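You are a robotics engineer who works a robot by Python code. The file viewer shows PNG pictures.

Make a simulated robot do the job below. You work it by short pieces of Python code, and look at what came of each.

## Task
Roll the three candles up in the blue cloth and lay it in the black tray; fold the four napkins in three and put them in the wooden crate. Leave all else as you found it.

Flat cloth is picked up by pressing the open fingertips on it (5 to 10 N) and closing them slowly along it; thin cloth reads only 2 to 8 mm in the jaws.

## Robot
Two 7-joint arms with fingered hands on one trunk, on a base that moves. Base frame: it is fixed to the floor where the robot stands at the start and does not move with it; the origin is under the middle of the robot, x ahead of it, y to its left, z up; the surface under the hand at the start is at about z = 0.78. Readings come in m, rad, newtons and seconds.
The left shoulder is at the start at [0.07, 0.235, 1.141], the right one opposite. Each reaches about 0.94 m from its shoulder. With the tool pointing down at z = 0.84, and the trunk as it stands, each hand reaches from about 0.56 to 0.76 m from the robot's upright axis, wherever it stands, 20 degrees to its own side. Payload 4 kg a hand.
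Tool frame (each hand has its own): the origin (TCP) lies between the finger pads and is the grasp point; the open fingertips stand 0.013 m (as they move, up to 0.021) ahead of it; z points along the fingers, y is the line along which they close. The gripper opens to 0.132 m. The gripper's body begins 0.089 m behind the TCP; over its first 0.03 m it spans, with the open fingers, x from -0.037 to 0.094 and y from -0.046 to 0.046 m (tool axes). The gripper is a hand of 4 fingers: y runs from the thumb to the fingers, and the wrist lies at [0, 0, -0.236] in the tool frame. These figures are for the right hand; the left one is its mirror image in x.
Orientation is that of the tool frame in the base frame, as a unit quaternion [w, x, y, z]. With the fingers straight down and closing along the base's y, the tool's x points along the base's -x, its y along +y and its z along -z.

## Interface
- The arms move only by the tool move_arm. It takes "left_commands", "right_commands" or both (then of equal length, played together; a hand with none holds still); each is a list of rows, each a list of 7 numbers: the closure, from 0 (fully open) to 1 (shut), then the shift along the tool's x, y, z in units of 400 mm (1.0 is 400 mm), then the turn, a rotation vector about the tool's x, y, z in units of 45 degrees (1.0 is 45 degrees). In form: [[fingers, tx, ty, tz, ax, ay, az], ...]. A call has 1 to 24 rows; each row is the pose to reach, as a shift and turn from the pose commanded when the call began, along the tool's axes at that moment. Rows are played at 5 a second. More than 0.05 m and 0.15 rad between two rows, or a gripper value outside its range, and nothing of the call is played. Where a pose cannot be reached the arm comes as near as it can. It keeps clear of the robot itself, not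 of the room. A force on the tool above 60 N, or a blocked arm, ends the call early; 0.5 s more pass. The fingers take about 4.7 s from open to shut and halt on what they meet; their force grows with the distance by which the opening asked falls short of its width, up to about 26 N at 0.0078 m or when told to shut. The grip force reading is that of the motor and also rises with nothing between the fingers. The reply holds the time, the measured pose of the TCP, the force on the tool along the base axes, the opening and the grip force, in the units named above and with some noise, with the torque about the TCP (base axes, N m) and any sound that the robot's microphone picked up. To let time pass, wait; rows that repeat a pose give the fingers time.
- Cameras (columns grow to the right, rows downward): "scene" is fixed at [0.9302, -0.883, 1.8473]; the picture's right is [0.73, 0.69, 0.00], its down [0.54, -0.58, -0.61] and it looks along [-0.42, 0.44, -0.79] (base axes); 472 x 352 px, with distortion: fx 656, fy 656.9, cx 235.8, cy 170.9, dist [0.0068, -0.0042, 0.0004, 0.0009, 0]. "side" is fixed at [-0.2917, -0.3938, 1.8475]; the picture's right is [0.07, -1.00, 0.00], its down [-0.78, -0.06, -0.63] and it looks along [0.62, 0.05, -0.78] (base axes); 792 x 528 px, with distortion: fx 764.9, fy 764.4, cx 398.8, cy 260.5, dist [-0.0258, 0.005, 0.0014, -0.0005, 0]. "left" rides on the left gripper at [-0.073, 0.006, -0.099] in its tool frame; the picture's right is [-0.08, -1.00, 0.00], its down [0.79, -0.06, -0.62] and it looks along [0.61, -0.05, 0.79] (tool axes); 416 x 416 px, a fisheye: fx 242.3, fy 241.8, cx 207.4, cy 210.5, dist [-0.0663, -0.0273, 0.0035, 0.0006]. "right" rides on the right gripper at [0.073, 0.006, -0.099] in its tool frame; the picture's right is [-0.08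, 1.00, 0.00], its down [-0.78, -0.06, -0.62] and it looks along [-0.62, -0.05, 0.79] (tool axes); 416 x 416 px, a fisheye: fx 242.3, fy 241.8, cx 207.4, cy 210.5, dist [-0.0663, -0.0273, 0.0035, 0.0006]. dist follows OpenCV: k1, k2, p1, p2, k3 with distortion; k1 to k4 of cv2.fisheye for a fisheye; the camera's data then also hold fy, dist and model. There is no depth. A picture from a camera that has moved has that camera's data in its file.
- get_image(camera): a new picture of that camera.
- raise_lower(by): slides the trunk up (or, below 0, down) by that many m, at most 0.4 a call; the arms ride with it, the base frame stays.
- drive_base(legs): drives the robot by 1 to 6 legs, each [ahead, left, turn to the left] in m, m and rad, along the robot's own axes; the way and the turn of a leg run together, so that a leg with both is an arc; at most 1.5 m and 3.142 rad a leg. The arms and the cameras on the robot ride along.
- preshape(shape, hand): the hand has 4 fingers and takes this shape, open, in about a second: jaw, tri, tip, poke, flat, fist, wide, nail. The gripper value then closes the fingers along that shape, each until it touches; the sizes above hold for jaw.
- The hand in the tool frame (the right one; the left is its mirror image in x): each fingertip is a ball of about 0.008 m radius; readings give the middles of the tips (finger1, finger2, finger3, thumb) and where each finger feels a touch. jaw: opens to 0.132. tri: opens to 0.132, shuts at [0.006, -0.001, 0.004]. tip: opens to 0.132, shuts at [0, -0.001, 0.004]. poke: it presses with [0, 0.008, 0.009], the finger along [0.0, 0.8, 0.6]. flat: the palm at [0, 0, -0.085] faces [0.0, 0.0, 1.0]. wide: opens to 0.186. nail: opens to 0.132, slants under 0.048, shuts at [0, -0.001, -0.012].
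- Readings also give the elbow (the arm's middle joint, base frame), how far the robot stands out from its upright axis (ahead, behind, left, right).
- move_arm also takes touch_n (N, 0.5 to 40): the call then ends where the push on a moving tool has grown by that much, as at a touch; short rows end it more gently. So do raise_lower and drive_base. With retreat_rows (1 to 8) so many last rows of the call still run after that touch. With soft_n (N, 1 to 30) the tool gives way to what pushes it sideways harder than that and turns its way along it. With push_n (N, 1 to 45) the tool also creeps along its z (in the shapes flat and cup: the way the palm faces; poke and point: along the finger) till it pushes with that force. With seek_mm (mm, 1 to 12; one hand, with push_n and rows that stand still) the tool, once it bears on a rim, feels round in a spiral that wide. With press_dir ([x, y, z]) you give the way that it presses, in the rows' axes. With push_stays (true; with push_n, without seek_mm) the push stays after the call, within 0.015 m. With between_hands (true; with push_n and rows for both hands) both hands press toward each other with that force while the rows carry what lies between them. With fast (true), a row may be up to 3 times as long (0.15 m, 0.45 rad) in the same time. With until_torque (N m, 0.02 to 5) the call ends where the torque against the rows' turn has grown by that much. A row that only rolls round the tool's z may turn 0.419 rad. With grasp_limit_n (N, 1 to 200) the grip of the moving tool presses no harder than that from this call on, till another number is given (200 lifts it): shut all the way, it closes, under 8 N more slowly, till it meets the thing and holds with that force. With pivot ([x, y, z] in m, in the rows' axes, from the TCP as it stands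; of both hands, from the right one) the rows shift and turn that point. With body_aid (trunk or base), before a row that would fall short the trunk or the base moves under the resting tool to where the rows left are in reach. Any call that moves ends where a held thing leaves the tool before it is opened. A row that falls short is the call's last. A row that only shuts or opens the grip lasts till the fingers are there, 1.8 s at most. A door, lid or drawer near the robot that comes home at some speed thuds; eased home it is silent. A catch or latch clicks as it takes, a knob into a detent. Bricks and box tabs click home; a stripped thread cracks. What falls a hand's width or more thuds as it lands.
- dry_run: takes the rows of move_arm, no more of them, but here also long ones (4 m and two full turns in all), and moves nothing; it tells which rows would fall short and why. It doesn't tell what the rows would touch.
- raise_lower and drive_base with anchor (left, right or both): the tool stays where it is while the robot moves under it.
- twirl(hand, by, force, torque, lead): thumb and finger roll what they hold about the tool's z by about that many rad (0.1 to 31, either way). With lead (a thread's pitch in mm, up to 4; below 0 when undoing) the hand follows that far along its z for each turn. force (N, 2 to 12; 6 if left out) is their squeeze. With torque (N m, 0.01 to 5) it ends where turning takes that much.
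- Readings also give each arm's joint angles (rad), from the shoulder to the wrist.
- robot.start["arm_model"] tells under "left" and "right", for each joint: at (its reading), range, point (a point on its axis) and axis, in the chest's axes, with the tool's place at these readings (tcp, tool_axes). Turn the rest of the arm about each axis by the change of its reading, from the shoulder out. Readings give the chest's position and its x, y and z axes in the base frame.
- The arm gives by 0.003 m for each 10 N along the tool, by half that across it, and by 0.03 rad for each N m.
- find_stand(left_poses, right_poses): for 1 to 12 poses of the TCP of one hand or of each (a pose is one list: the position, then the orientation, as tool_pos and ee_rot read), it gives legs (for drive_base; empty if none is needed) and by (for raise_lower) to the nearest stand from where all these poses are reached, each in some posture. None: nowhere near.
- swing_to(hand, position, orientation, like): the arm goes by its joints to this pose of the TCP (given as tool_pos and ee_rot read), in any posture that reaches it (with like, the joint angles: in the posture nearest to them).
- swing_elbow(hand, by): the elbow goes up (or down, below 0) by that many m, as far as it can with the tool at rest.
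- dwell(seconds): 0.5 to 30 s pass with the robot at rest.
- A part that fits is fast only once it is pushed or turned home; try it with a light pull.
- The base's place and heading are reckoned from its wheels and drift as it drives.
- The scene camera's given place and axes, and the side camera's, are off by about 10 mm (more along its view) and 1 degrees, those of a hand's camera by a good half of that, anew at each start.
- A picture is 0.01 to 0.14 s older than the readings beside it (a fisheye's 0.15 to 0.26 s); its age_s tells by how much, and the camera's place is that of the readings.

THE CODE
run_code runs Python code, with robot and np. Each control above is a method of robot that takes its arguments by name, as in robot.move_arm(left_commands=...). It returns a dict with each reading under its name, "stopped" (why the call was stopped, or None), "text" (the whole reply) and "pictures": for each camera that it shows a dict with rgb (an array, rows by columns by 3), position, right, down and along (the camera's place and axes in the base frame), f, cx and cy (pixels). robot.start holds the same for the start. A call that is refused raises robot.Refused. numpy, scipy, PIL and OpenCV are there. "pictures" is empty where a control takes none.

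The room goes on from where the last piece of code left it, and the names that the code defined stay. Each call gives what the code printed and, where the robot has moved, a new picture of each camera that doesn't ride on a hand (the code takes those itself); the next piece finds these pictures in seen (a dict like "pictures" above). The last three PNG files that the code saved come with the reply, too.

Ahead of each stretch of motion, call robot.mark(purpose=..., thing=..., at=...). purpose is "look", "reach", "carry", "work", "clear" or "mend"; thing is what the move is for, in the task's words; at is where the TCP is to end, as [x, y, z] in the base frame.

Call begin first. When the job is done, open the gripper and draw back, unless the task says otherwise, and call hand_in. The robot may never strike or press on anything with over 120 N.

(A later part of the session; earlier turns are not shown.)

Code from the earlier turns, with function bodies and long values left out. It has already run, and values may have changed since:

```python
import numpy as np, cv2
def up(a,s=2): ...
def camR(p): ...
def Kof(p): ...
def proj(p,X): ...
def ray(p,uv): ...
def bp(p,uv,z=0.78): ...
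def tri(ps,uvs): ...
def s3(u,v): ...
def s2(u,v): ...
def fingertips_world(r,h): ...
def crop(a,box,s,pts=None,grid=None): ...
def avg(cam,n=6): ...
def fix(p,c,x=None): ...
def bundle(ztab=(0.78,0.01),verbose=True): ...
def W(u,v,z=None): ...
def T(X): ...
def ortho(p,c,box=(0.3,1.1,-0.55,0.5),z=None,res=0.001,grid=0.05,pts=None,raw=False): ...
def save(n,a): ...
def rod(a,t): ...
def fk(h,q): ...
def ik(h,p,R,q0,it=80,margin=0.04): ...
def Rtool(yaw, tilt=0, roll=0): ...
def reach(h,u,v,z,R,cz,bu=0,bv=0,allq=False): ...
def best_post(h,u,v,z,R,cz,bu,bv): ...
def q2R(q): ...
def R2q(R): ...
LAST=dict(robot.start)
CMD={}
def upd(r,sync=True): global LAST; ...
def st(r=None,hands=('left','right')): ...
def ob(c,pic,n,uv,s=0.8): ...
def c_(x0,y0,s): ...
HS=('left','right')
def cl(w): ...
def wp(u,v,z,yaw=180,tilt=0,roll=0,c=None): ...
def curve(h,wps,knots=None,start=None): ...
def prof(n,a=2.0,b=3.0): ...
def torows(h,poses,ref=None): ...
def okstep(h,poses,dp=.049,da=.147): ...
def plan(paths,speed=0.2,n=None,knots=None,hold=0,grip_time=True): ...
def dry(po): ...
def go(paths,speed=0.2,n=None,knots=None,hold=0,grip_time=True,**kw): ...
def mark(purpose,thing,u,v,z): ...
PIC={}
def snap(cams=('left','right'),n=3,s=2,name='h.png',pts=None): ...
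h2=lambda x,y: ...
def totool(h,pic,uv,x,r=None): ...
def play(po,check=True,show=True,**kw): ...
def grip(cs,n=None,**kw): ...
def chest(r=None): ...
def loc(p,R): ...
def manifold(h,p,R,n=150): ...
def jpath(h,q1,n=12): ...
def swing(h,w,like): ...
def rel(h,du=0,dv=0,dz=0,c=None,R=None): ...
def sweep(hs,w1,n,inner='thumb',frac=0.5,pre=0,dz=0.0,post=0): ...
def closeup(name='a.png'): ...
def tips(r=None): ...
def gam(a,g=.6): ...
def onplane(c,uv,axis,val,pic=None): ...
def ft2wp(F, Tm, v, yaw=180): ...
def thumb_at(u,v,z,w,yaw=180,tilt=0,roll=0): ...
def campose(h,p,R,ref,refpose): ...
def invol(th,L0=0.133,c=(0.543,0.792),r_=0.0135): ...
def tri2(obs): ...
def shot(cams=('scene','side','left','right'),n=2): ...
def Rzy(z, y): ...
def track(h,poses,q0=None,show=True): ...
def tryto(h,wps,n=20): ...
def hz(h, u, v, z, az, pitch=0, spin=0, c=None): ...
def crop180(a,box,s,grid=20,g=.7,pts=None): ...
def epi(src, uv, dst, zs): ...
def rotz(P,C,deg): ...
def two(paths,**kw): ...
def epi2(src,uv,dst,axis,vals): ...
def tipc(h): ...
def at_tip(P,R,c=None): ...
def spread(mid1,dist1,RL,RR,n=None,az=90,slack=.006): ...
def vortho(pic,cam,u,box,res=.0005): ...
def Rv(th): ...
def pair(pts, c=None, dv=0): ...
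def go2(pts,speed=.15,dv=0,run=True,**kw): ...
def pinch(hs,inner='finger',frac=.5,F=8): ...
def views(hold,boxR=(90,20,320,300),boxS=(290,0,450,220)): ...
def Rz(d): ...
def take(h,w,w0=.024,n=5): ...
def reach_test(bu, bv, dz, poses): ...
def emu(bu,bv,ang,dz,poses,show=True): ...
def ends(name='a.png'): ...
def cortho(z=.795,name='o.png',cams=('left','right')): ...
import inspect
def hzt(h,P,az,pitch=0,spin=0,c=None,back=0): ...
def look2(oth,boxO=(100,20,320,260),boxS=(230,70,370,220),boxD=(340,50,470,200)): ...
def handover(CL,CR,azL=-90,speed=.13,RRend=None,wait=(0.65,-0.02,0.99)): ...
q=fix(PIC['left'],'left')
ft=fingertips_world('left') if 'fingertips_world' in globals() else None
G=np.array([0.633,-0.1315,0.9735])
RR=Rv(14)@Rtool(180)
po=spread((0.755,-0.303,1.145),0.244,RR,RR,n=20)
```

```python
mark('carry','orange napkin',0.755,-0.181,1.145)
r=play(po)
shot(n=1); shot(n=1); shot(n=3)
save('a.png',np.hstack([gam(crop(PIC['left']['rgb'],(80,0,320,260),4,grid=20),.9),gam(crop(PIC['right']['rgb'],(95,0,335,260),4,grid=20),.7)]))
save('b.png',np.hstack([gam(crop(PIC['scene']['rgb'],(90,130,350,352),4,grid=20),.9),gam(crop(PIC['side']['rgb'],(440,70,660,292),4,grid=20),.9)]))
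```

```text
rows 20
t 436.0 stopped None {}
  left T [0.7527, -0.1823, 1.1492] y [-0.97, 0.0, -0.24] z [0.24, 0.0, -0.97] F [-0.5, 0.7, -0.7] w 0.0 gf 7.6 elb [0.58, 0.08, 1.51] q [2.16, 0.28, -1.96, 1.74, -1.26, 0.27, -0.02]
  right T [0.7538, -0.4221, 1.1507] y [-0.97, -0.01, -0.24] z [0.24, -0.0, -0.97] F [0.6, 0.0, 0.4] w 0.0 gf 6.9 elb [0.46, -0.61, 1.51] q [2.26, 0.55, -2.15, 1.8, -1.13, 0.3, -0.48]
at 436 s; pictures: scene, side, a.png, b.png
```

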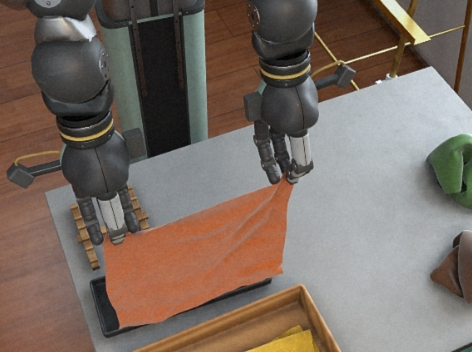

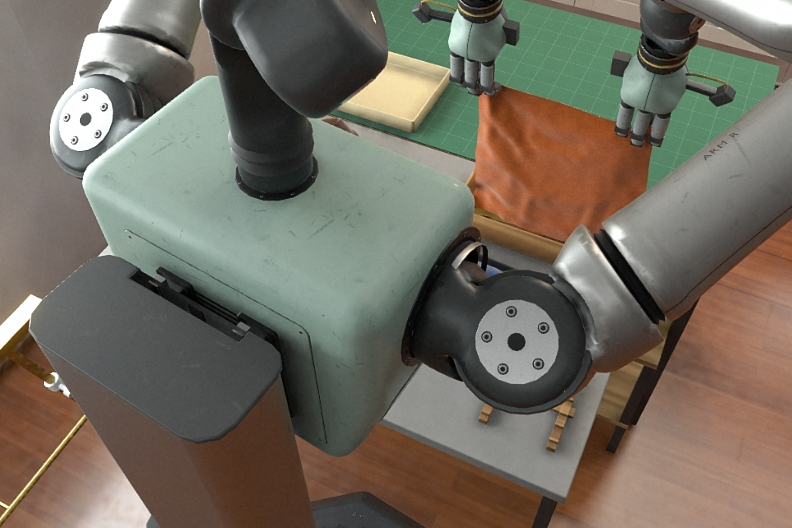

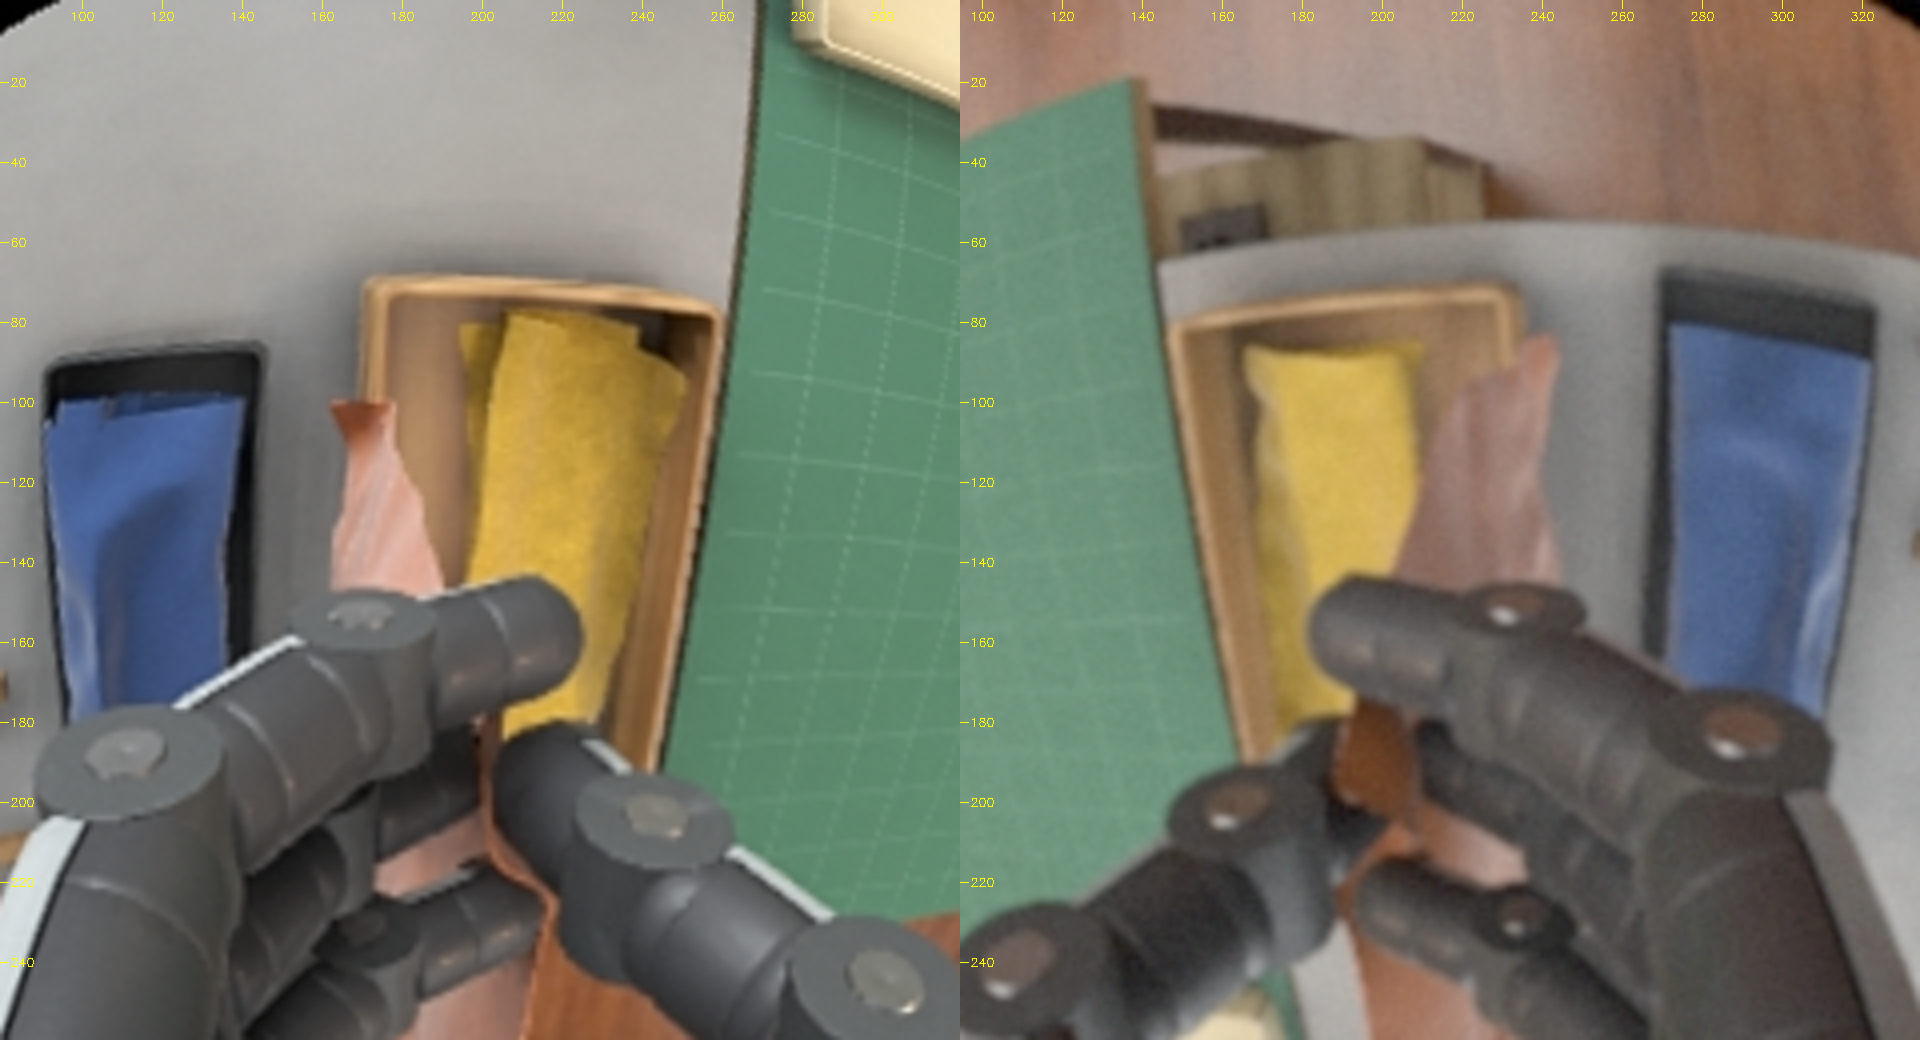

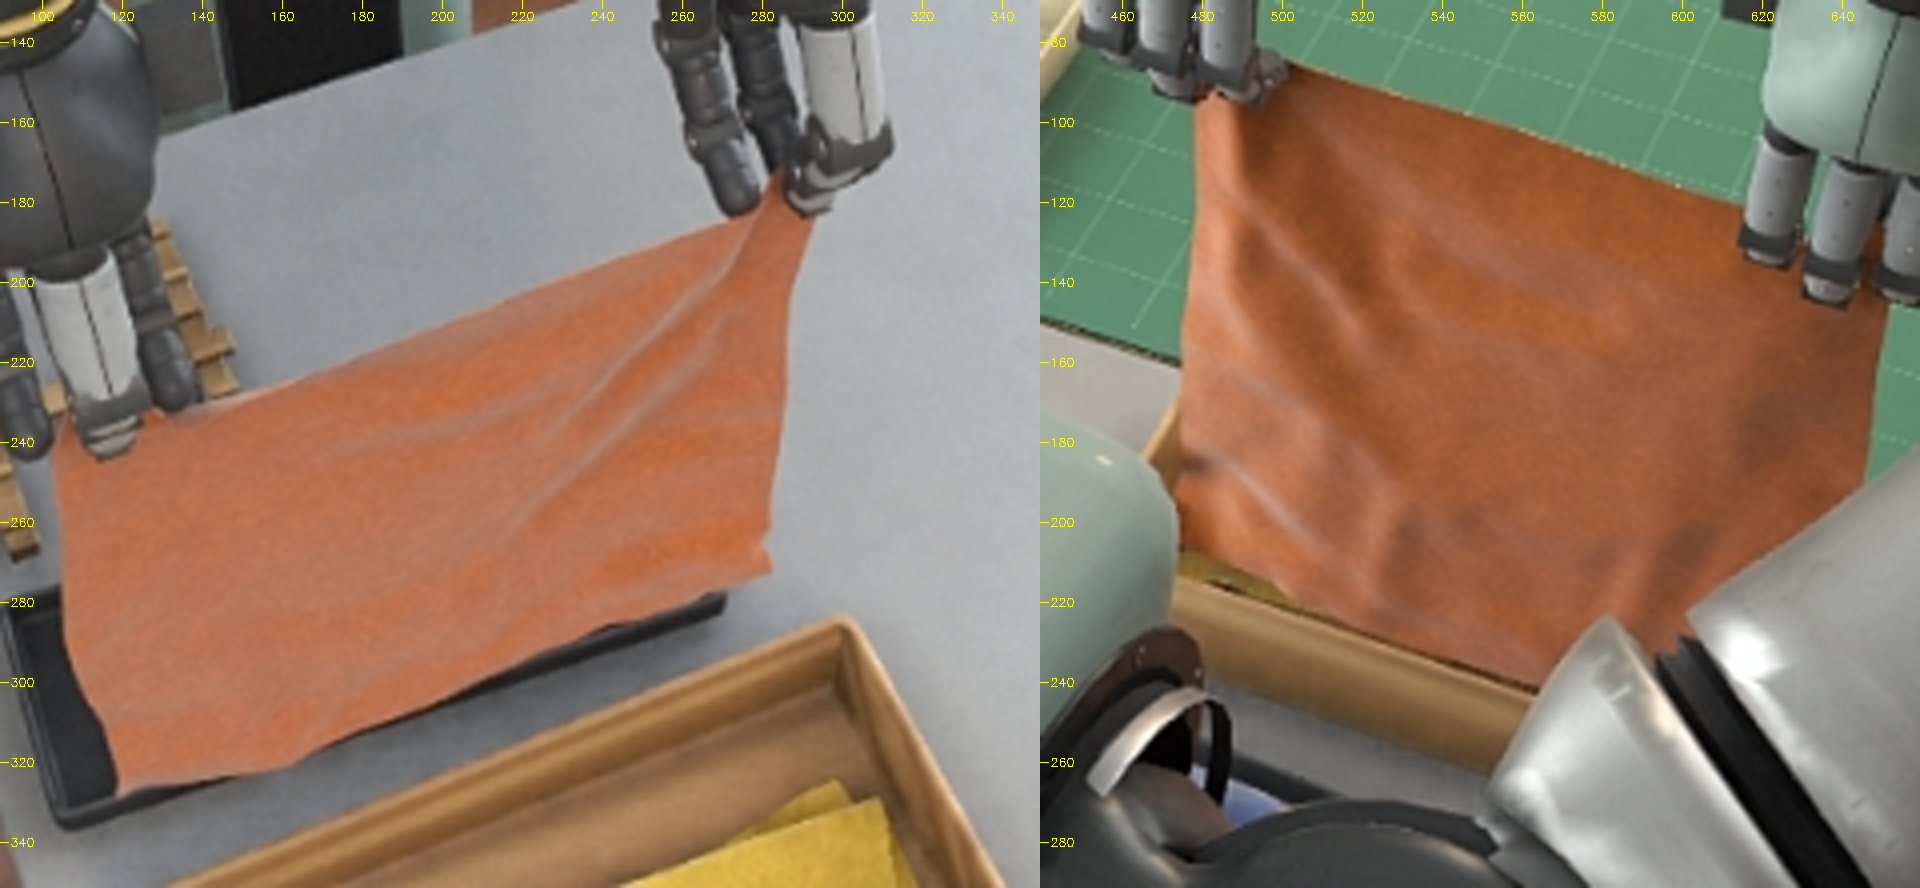

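```python
print('BL',tri2([(PIC['scene'],'scene',(282.5,272.5)),(PIC['left'],'left',(177.5,100))]))
print('BL kink',tri2([(PIC['scene'],'scene',(279,266)),(PIC['left'],'left',(162,100))]))
print('BR',tri2([(PIC['scene'],'scene',(119,327.5)),(PIC['right'],'right',(241,84))]))
for uv in [(162,321),(200,304),(240,285),(265,277)]:
    for z in (.875,.89):
        X=onplane('scene',np.array([uv],float),'z',z)[0]; print(uv,X.round(3),proj(fix(PIC['side'],'side'),np.array([W(*X)])).round(0))
save('a.png',np.hstack([gam(crop(PIC['left']['rgb'],(145,80,205,150),10,grid=10),.9),gam(crop(PIC['side']['rgb'],(460,180,590,250),10,grid=10),.8)]))
```

```text
BL (array([ 0.7696, -0.1801,  0.9052]), [0.0001, 0.0001])
BL kink (array([ 0.7499, -0.1793,  0.8952]), [0.0031, 0.0031])
BR (array([ 0.7592, -0.4512,  0.9076]), [0.0012, 0.0012])
(162, 321) [ 0.76  -0.384  0.875] [[582. 247.]]
(162, 321) [ 0.766 -0.385  0.89 ] [[586. 238.]]
(200, 304) [ 0.756 -0.318  0.875] [[545. 235.]]
(200, 304) [ 0.763 -0.32   0.89 ] [[549. 227.]]
(240, 285) [ 0.75  -0.245  0.875] [[504. 223.]]
(240, 285) [ 0.757 -0.249  0.89 ] [[508. 215.]]
(265, 277) [ 0.752 -0.201  0.875] [[481. 214.]]
(265, 277) [ 0.759 -0.205  0.89 ] [[485. 206.]]
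at 436 s; pictures: a.png
```

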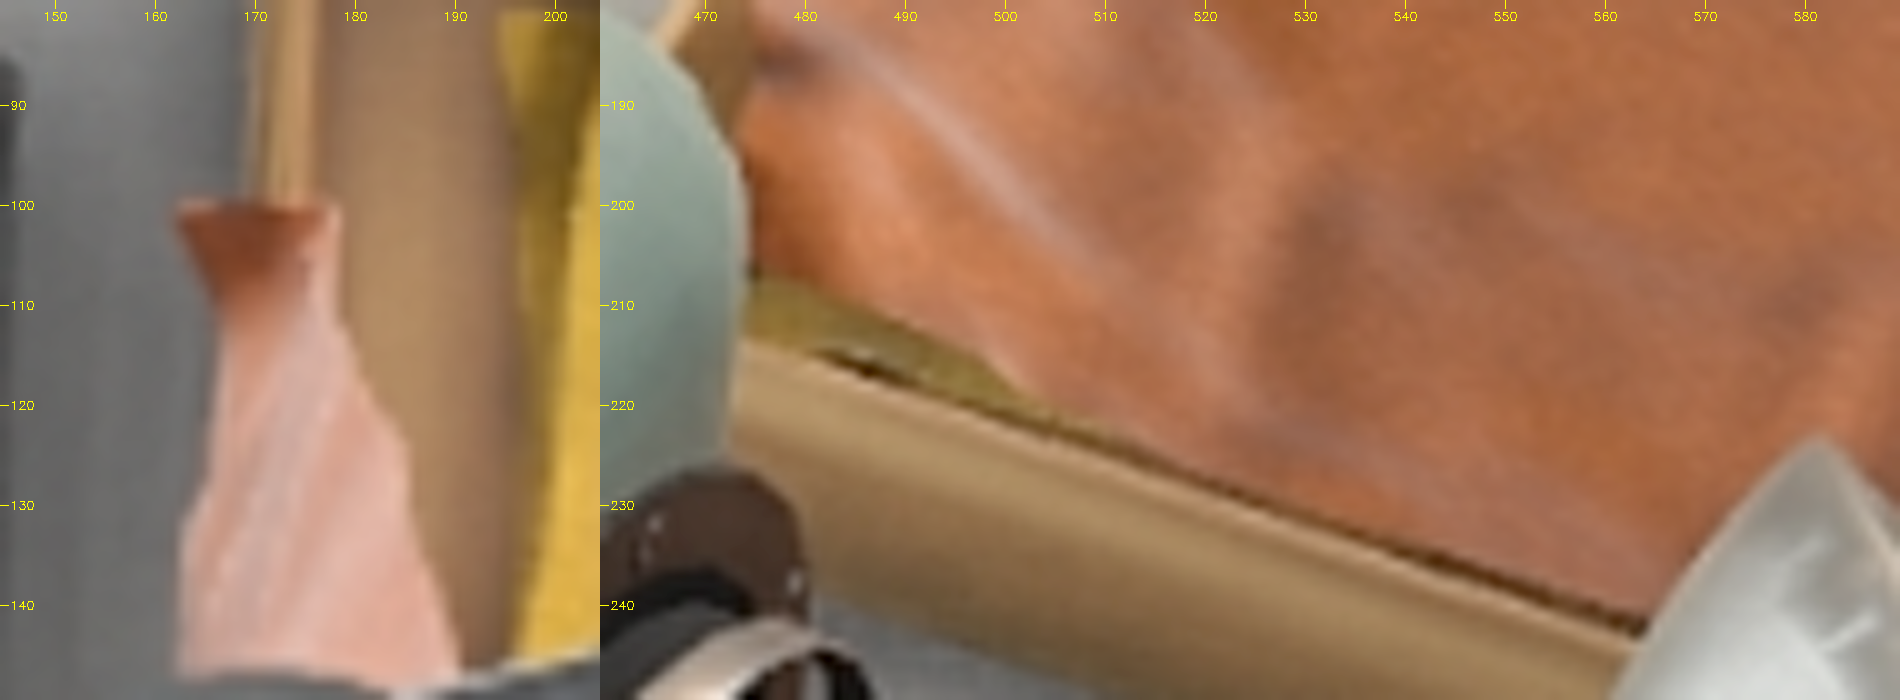

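```python
print(tipc('left'),tipc('right'))
for h in HS: CMD[h]=(np.array(LAST[h+'_tool_pos']),CMD[h][1])
SP={'left':-0.179,'right':-0.4195}
mark('work','orange napkin',0.906,-0.179,0.984)
pts=[(0.795,1.14,16),(0.82,1.115,18),(0.823,1.08,18),(0.829,1.052,18),(0.865,1.018,18),(0.906,0.984,18)]
po=go2(pts,speed=.09,run=False)
r=play(po)
ends(); cortho(z=.80)
```

```text
[ 0.755 -0.181  1.145] [ 0.755 -0.425  1.145]
16 True
left err 0.0003 margin 0.21 q [ 1.79  0.08 -2.21  1.12 -0.98  0.17 -0.35] elb [0.62 0.01 1.38]
right err 0.0003 margin 0.28 q [ 1.81  0.25 -2.28  1.12 -0.84  0.25 -0.69] elb [ 0.56 -0.52  1.39]
rows 16
t 440.0 stopped None {}
  left T [0.9061, -0.1787, 0.9894] y [-0.95, 0.01, -0.31] z [0.31, 0.0, -0.95] F [-0.7, 0.5, -0.4] w 0.0 gf 7.0 elb [0.62, 0.02, 1.39] q [1.8, 0.09, -2.21, 1.15, -0.97, 0.15, -0.34]
  right T [0.9052, -0.42, 0.9879] y [-0.95, -0.0, -0.31] z [0.31, -0.0, -0.95] F [0.8, -0.0, 0.3] w 0.0 gf 7.0 elb [0.55, -0.53, 1.38] q [1.77, 0.29, -2.17, 1.12, -0.92, 0.17, -0.76]
at 440 s; pictures: scene, side, a.png, o.png
```

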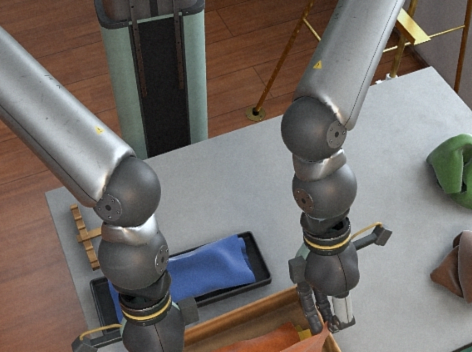

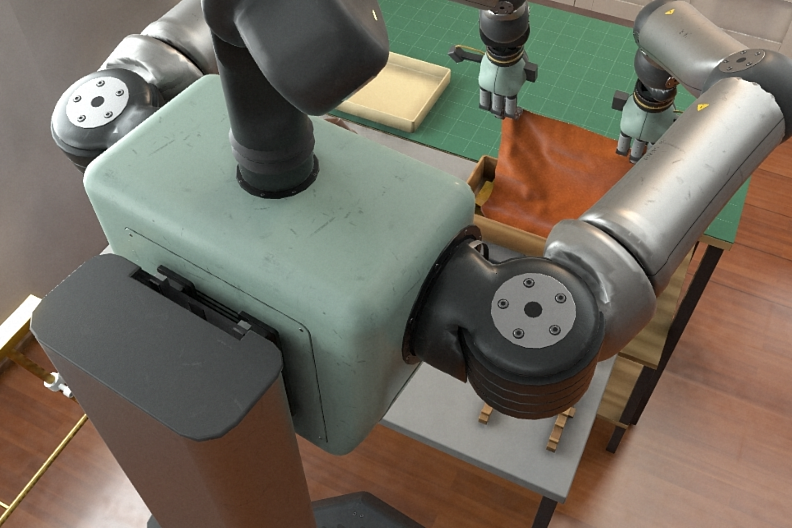

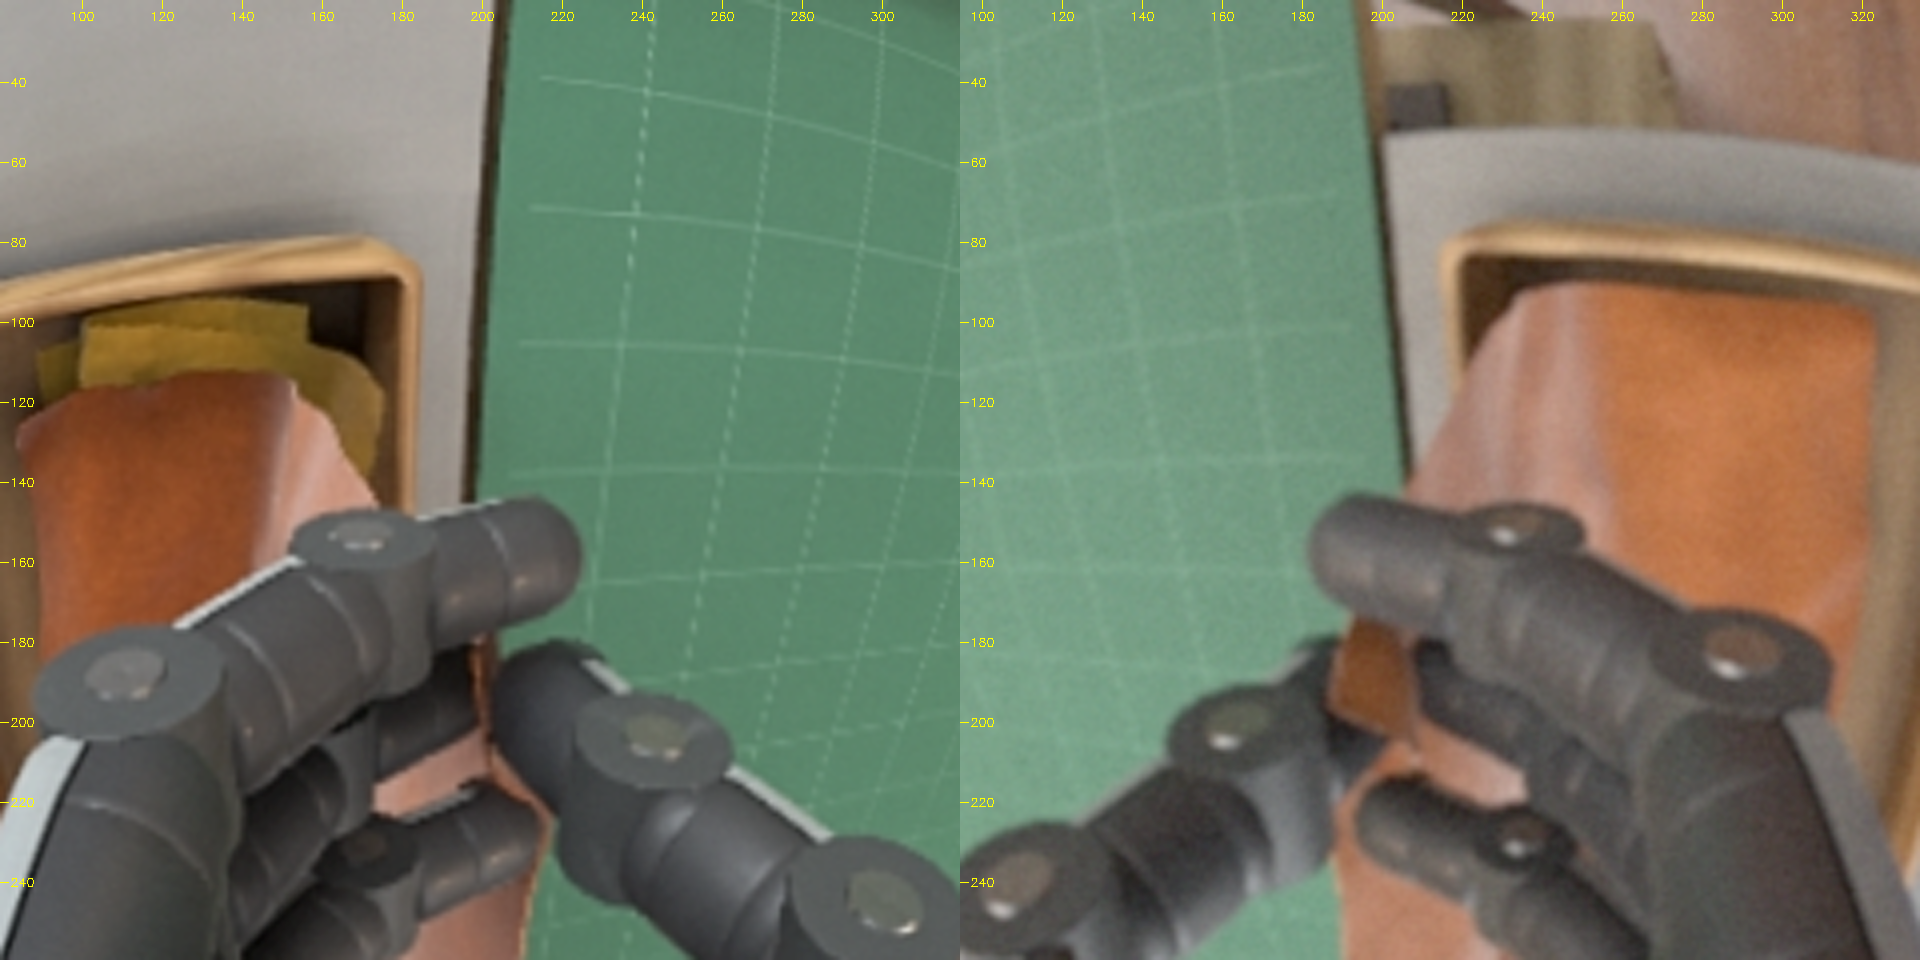

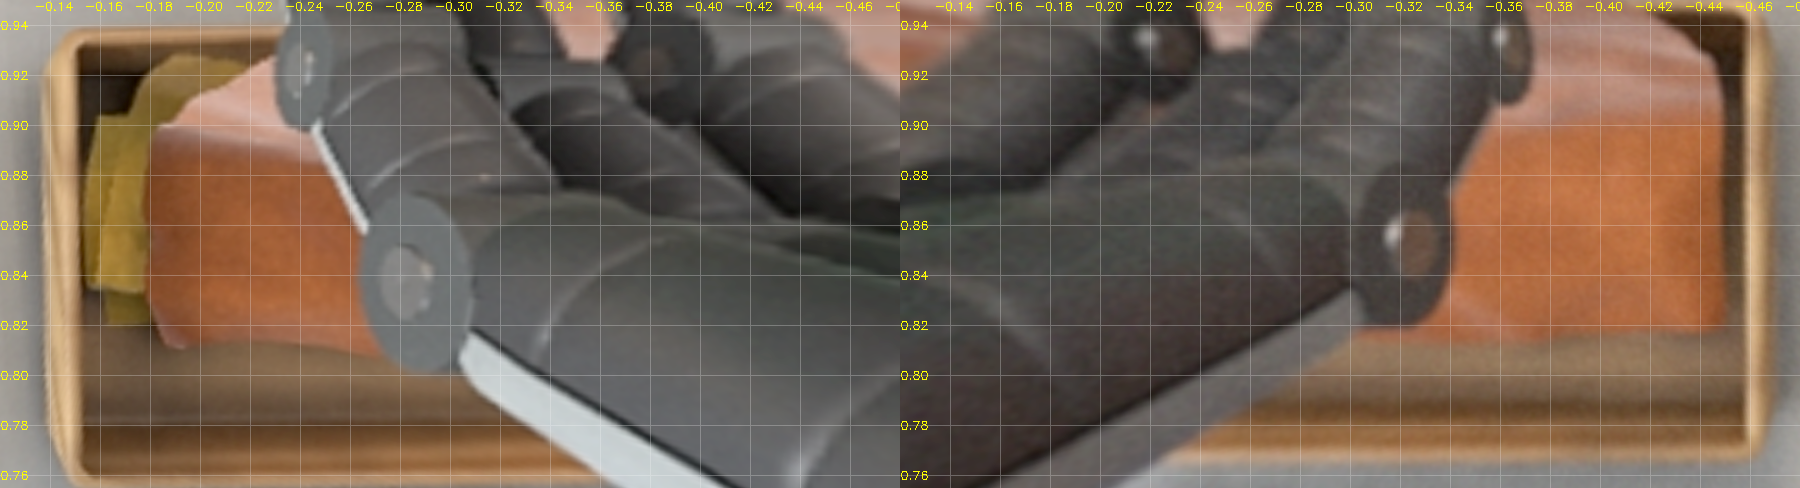

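```python
mark('work','orange napkin',0.80,-0.179,0.882)
r=go2([(0.903,0.969,18),(0.858,0.929,18),(0.80,0.883,18)],speed=.07)
ends(); cortho(z=.803)
```

```text
rows 13
t 443.5 stopped None {}
  left T [0.7994, -0.1781, 0.888] y [-0.95, 0.0, -0.32] z [0.32, 0.0, -0.95] F [-0.5, 0.4, -0.2] w 0.0 gf 7.0 elb [0.63, 0.05, 1.34] q [1.66, 0.19, -2.17, 1.5, -0.96, -0.19, -0.14]
  right T [0.7989, -0.4202, 0.8877] y [-0.95, -0.0, -0.31] z [0.31, -0.01, -0.95] F [0.9, -0.1, 0.7] w 0.0 gf 6.8 elb [0.53, -0.59, 1.33] q [1.64, 0.49, -2.14, 1.53, -0.86, -0.18, -0.65]
at 444 s; pictures: scene, side, a.png, o.png
```

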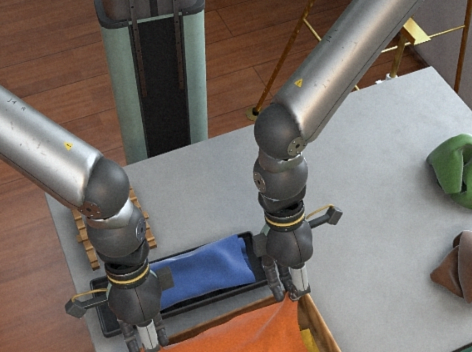

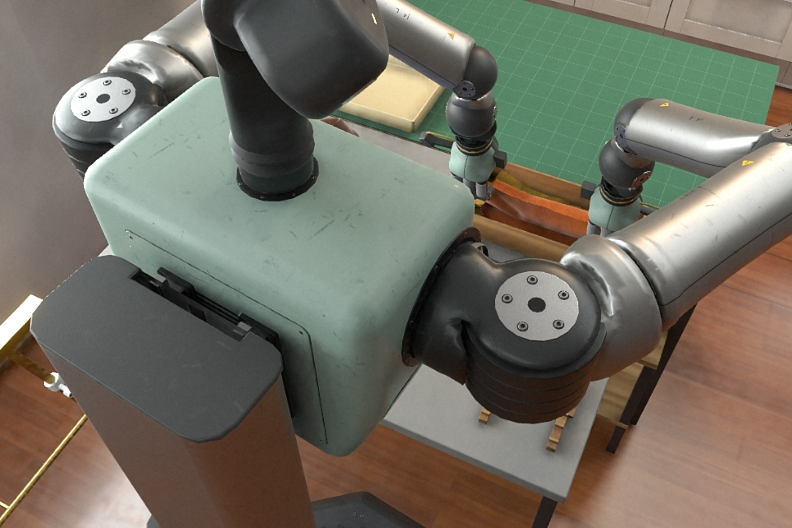

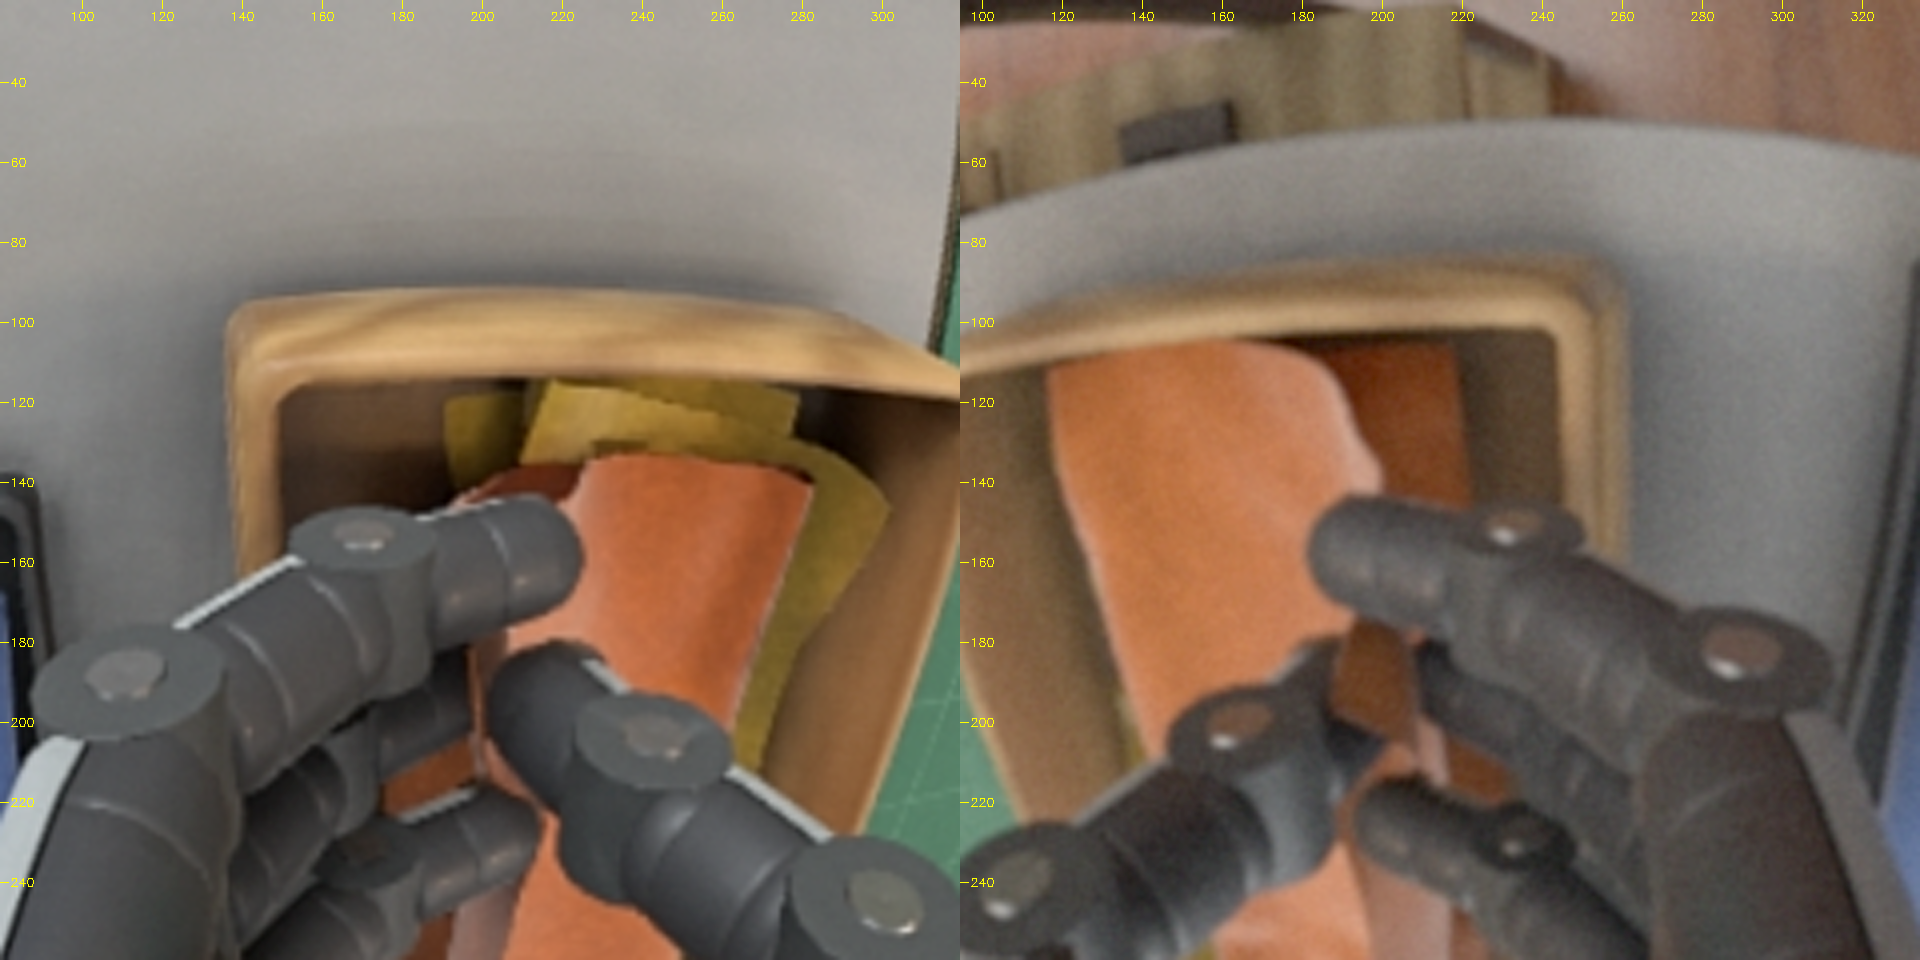

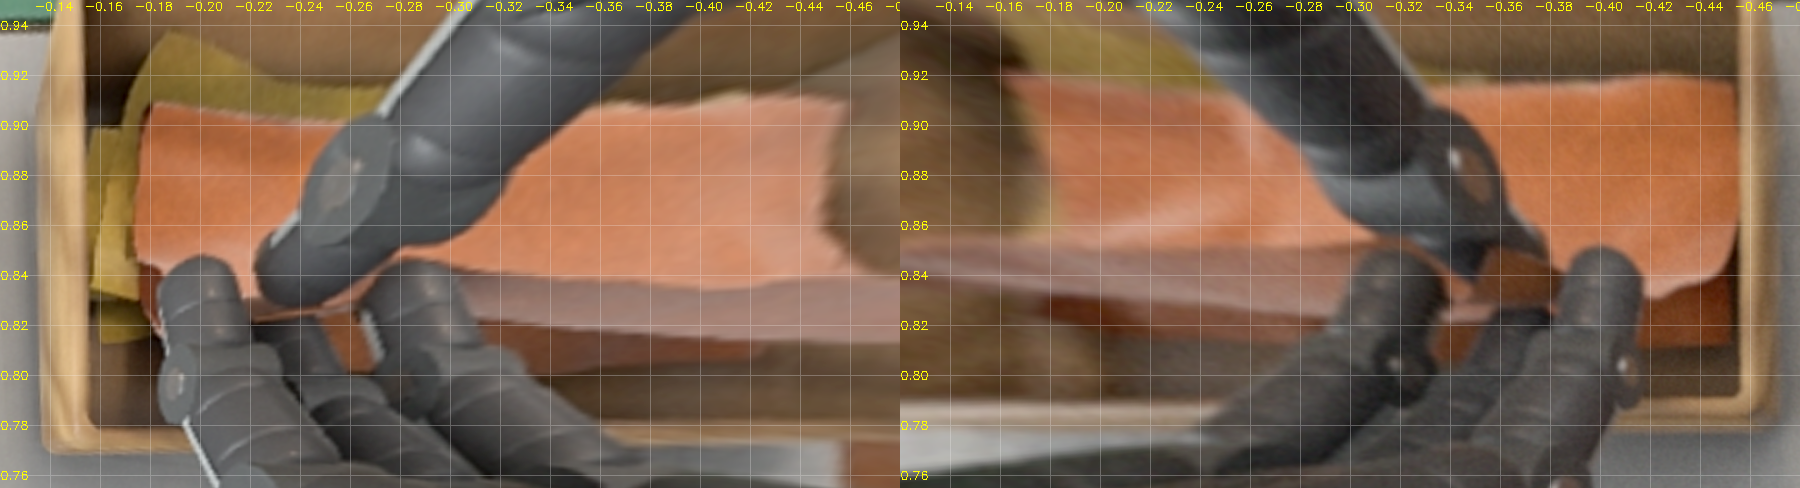

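```python
mark('work','orange napkin',0.872,-0.179,0.845)
SP={'left':-0.181,'right':-0.4205}
r=go2([(0.804,0.872,15),(0.838,0.86,11),(0.872,0.845,7)],speed=.06)
ends(); cortho(z=.806)
```

```text
rows 10
t 446.5 stopped None {}
  left T [0.8728, -0.1811, 0.8504] y [-0.99, 0.01, -0.13] z [0.13, -0.0, -0.99] F [-0.3, 0.2, 0.0] w 0.0 gf 7.1 elb [0.62, -0.02, 1.28] q [1.51, -0.03, -2.24, 0.8, -0.95, 0.28, -0.49]
  right T [0.8728, -0.4211, 0.8495] y [-0.99, -0.0, -0.12] z [0.12, 0.0, -0.99] F [0.4, -0.3, 0.4] w 0.0 gf 7.0 elb [0.57, -0.47, 1.28] q [1.48, 0.12, -2.21, 0.72, -0.94, 0.33, -0.91]
at 447 s; pictures: scene, side, a.png, o.png
```

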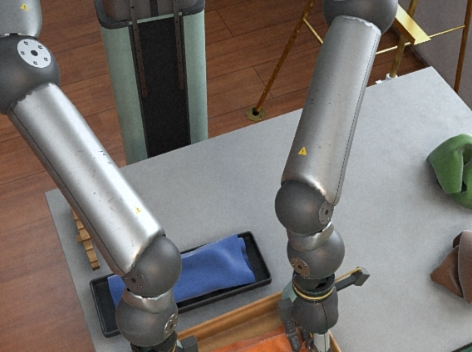

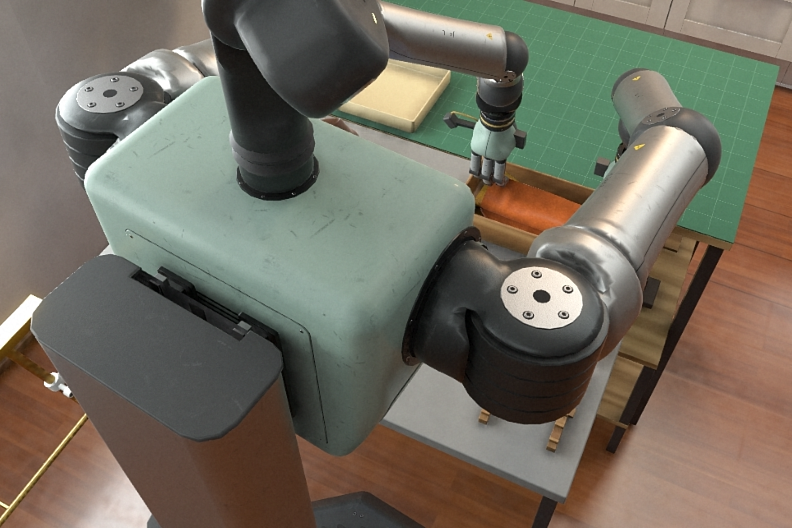

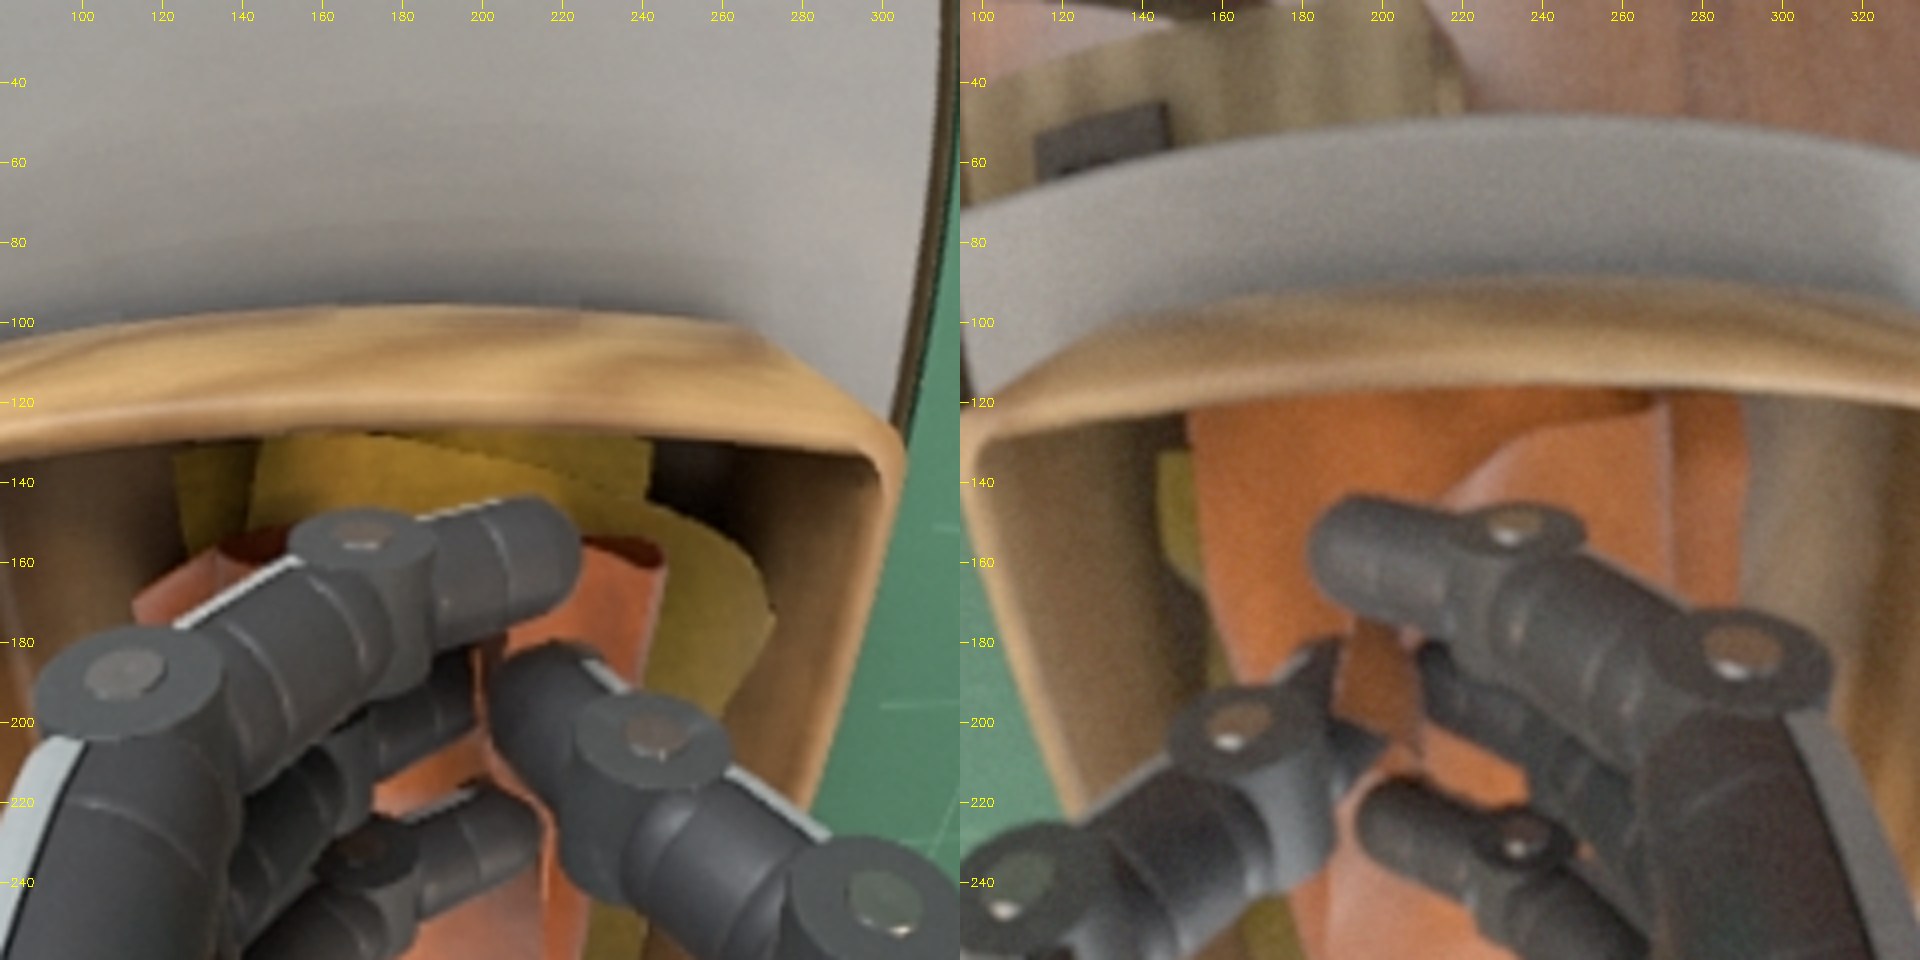

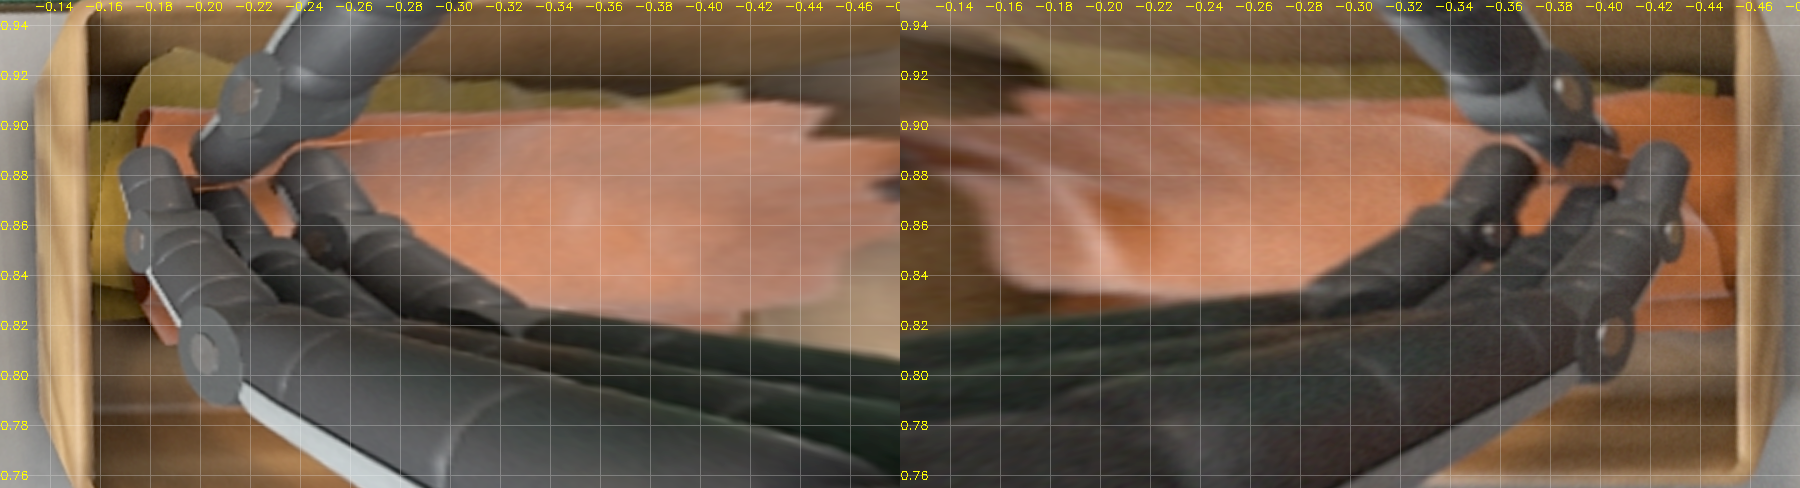

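```python
mark('clear','orange napkin',0.885,-0.181,0.95)
pts=[(0.877,0.841,7,cl(.006)),(0.881,0.840,7,cl(.012)),(0.885,0.843,7,cl(.017)),(0.890,0.851,7,cl(.022)),(0.896,0.863,7,cl(.027)),(0.900,0.879,8,cl(.031)),(0.899,0.90,9,cl(.035)),(0.895,0.922,10,cl(.036)),(0.888,0.942,10,cl(.036)),(0.882,0.952,10,cl(.036))]
r=play(pair(pts))
shot(n=1); shot(n=3)
save('a.png',np.hstack([up(PIC['left']['rgb'],2),up(PIC['right']['rgb'],2)]))
cortho(z=.808)
```

```text
rows 10
t 449.7 stopped None {}
  left T [0.8811, -0.1807, 0.9579] y [-0.98, 0.01, -0.18] z [0.18, 0.0, -0.98] F [-0.2, 0.5, 0.0] w 0.0353 gf 0.0 elb [0.62, 0.01, 1.35] q [1.69, 0.08, -2.09, 1.01, -1.1, 0.2, -0.47]
  right T [0.8818, -0.4212, 0.9563] y [-0.98, -0.01, -0.17] z [0.17, -0.0, -0.98] F [0.5, 0.0, 0.4] w 0.0363 gf 0.1 elb [0.56, -0.51, 1.35] q [1.68, 0.24, -2.1, 0.97, -1.06, 0.25, -0.87]
at 450 s; pictures: scene, side, a.png, o.png
```

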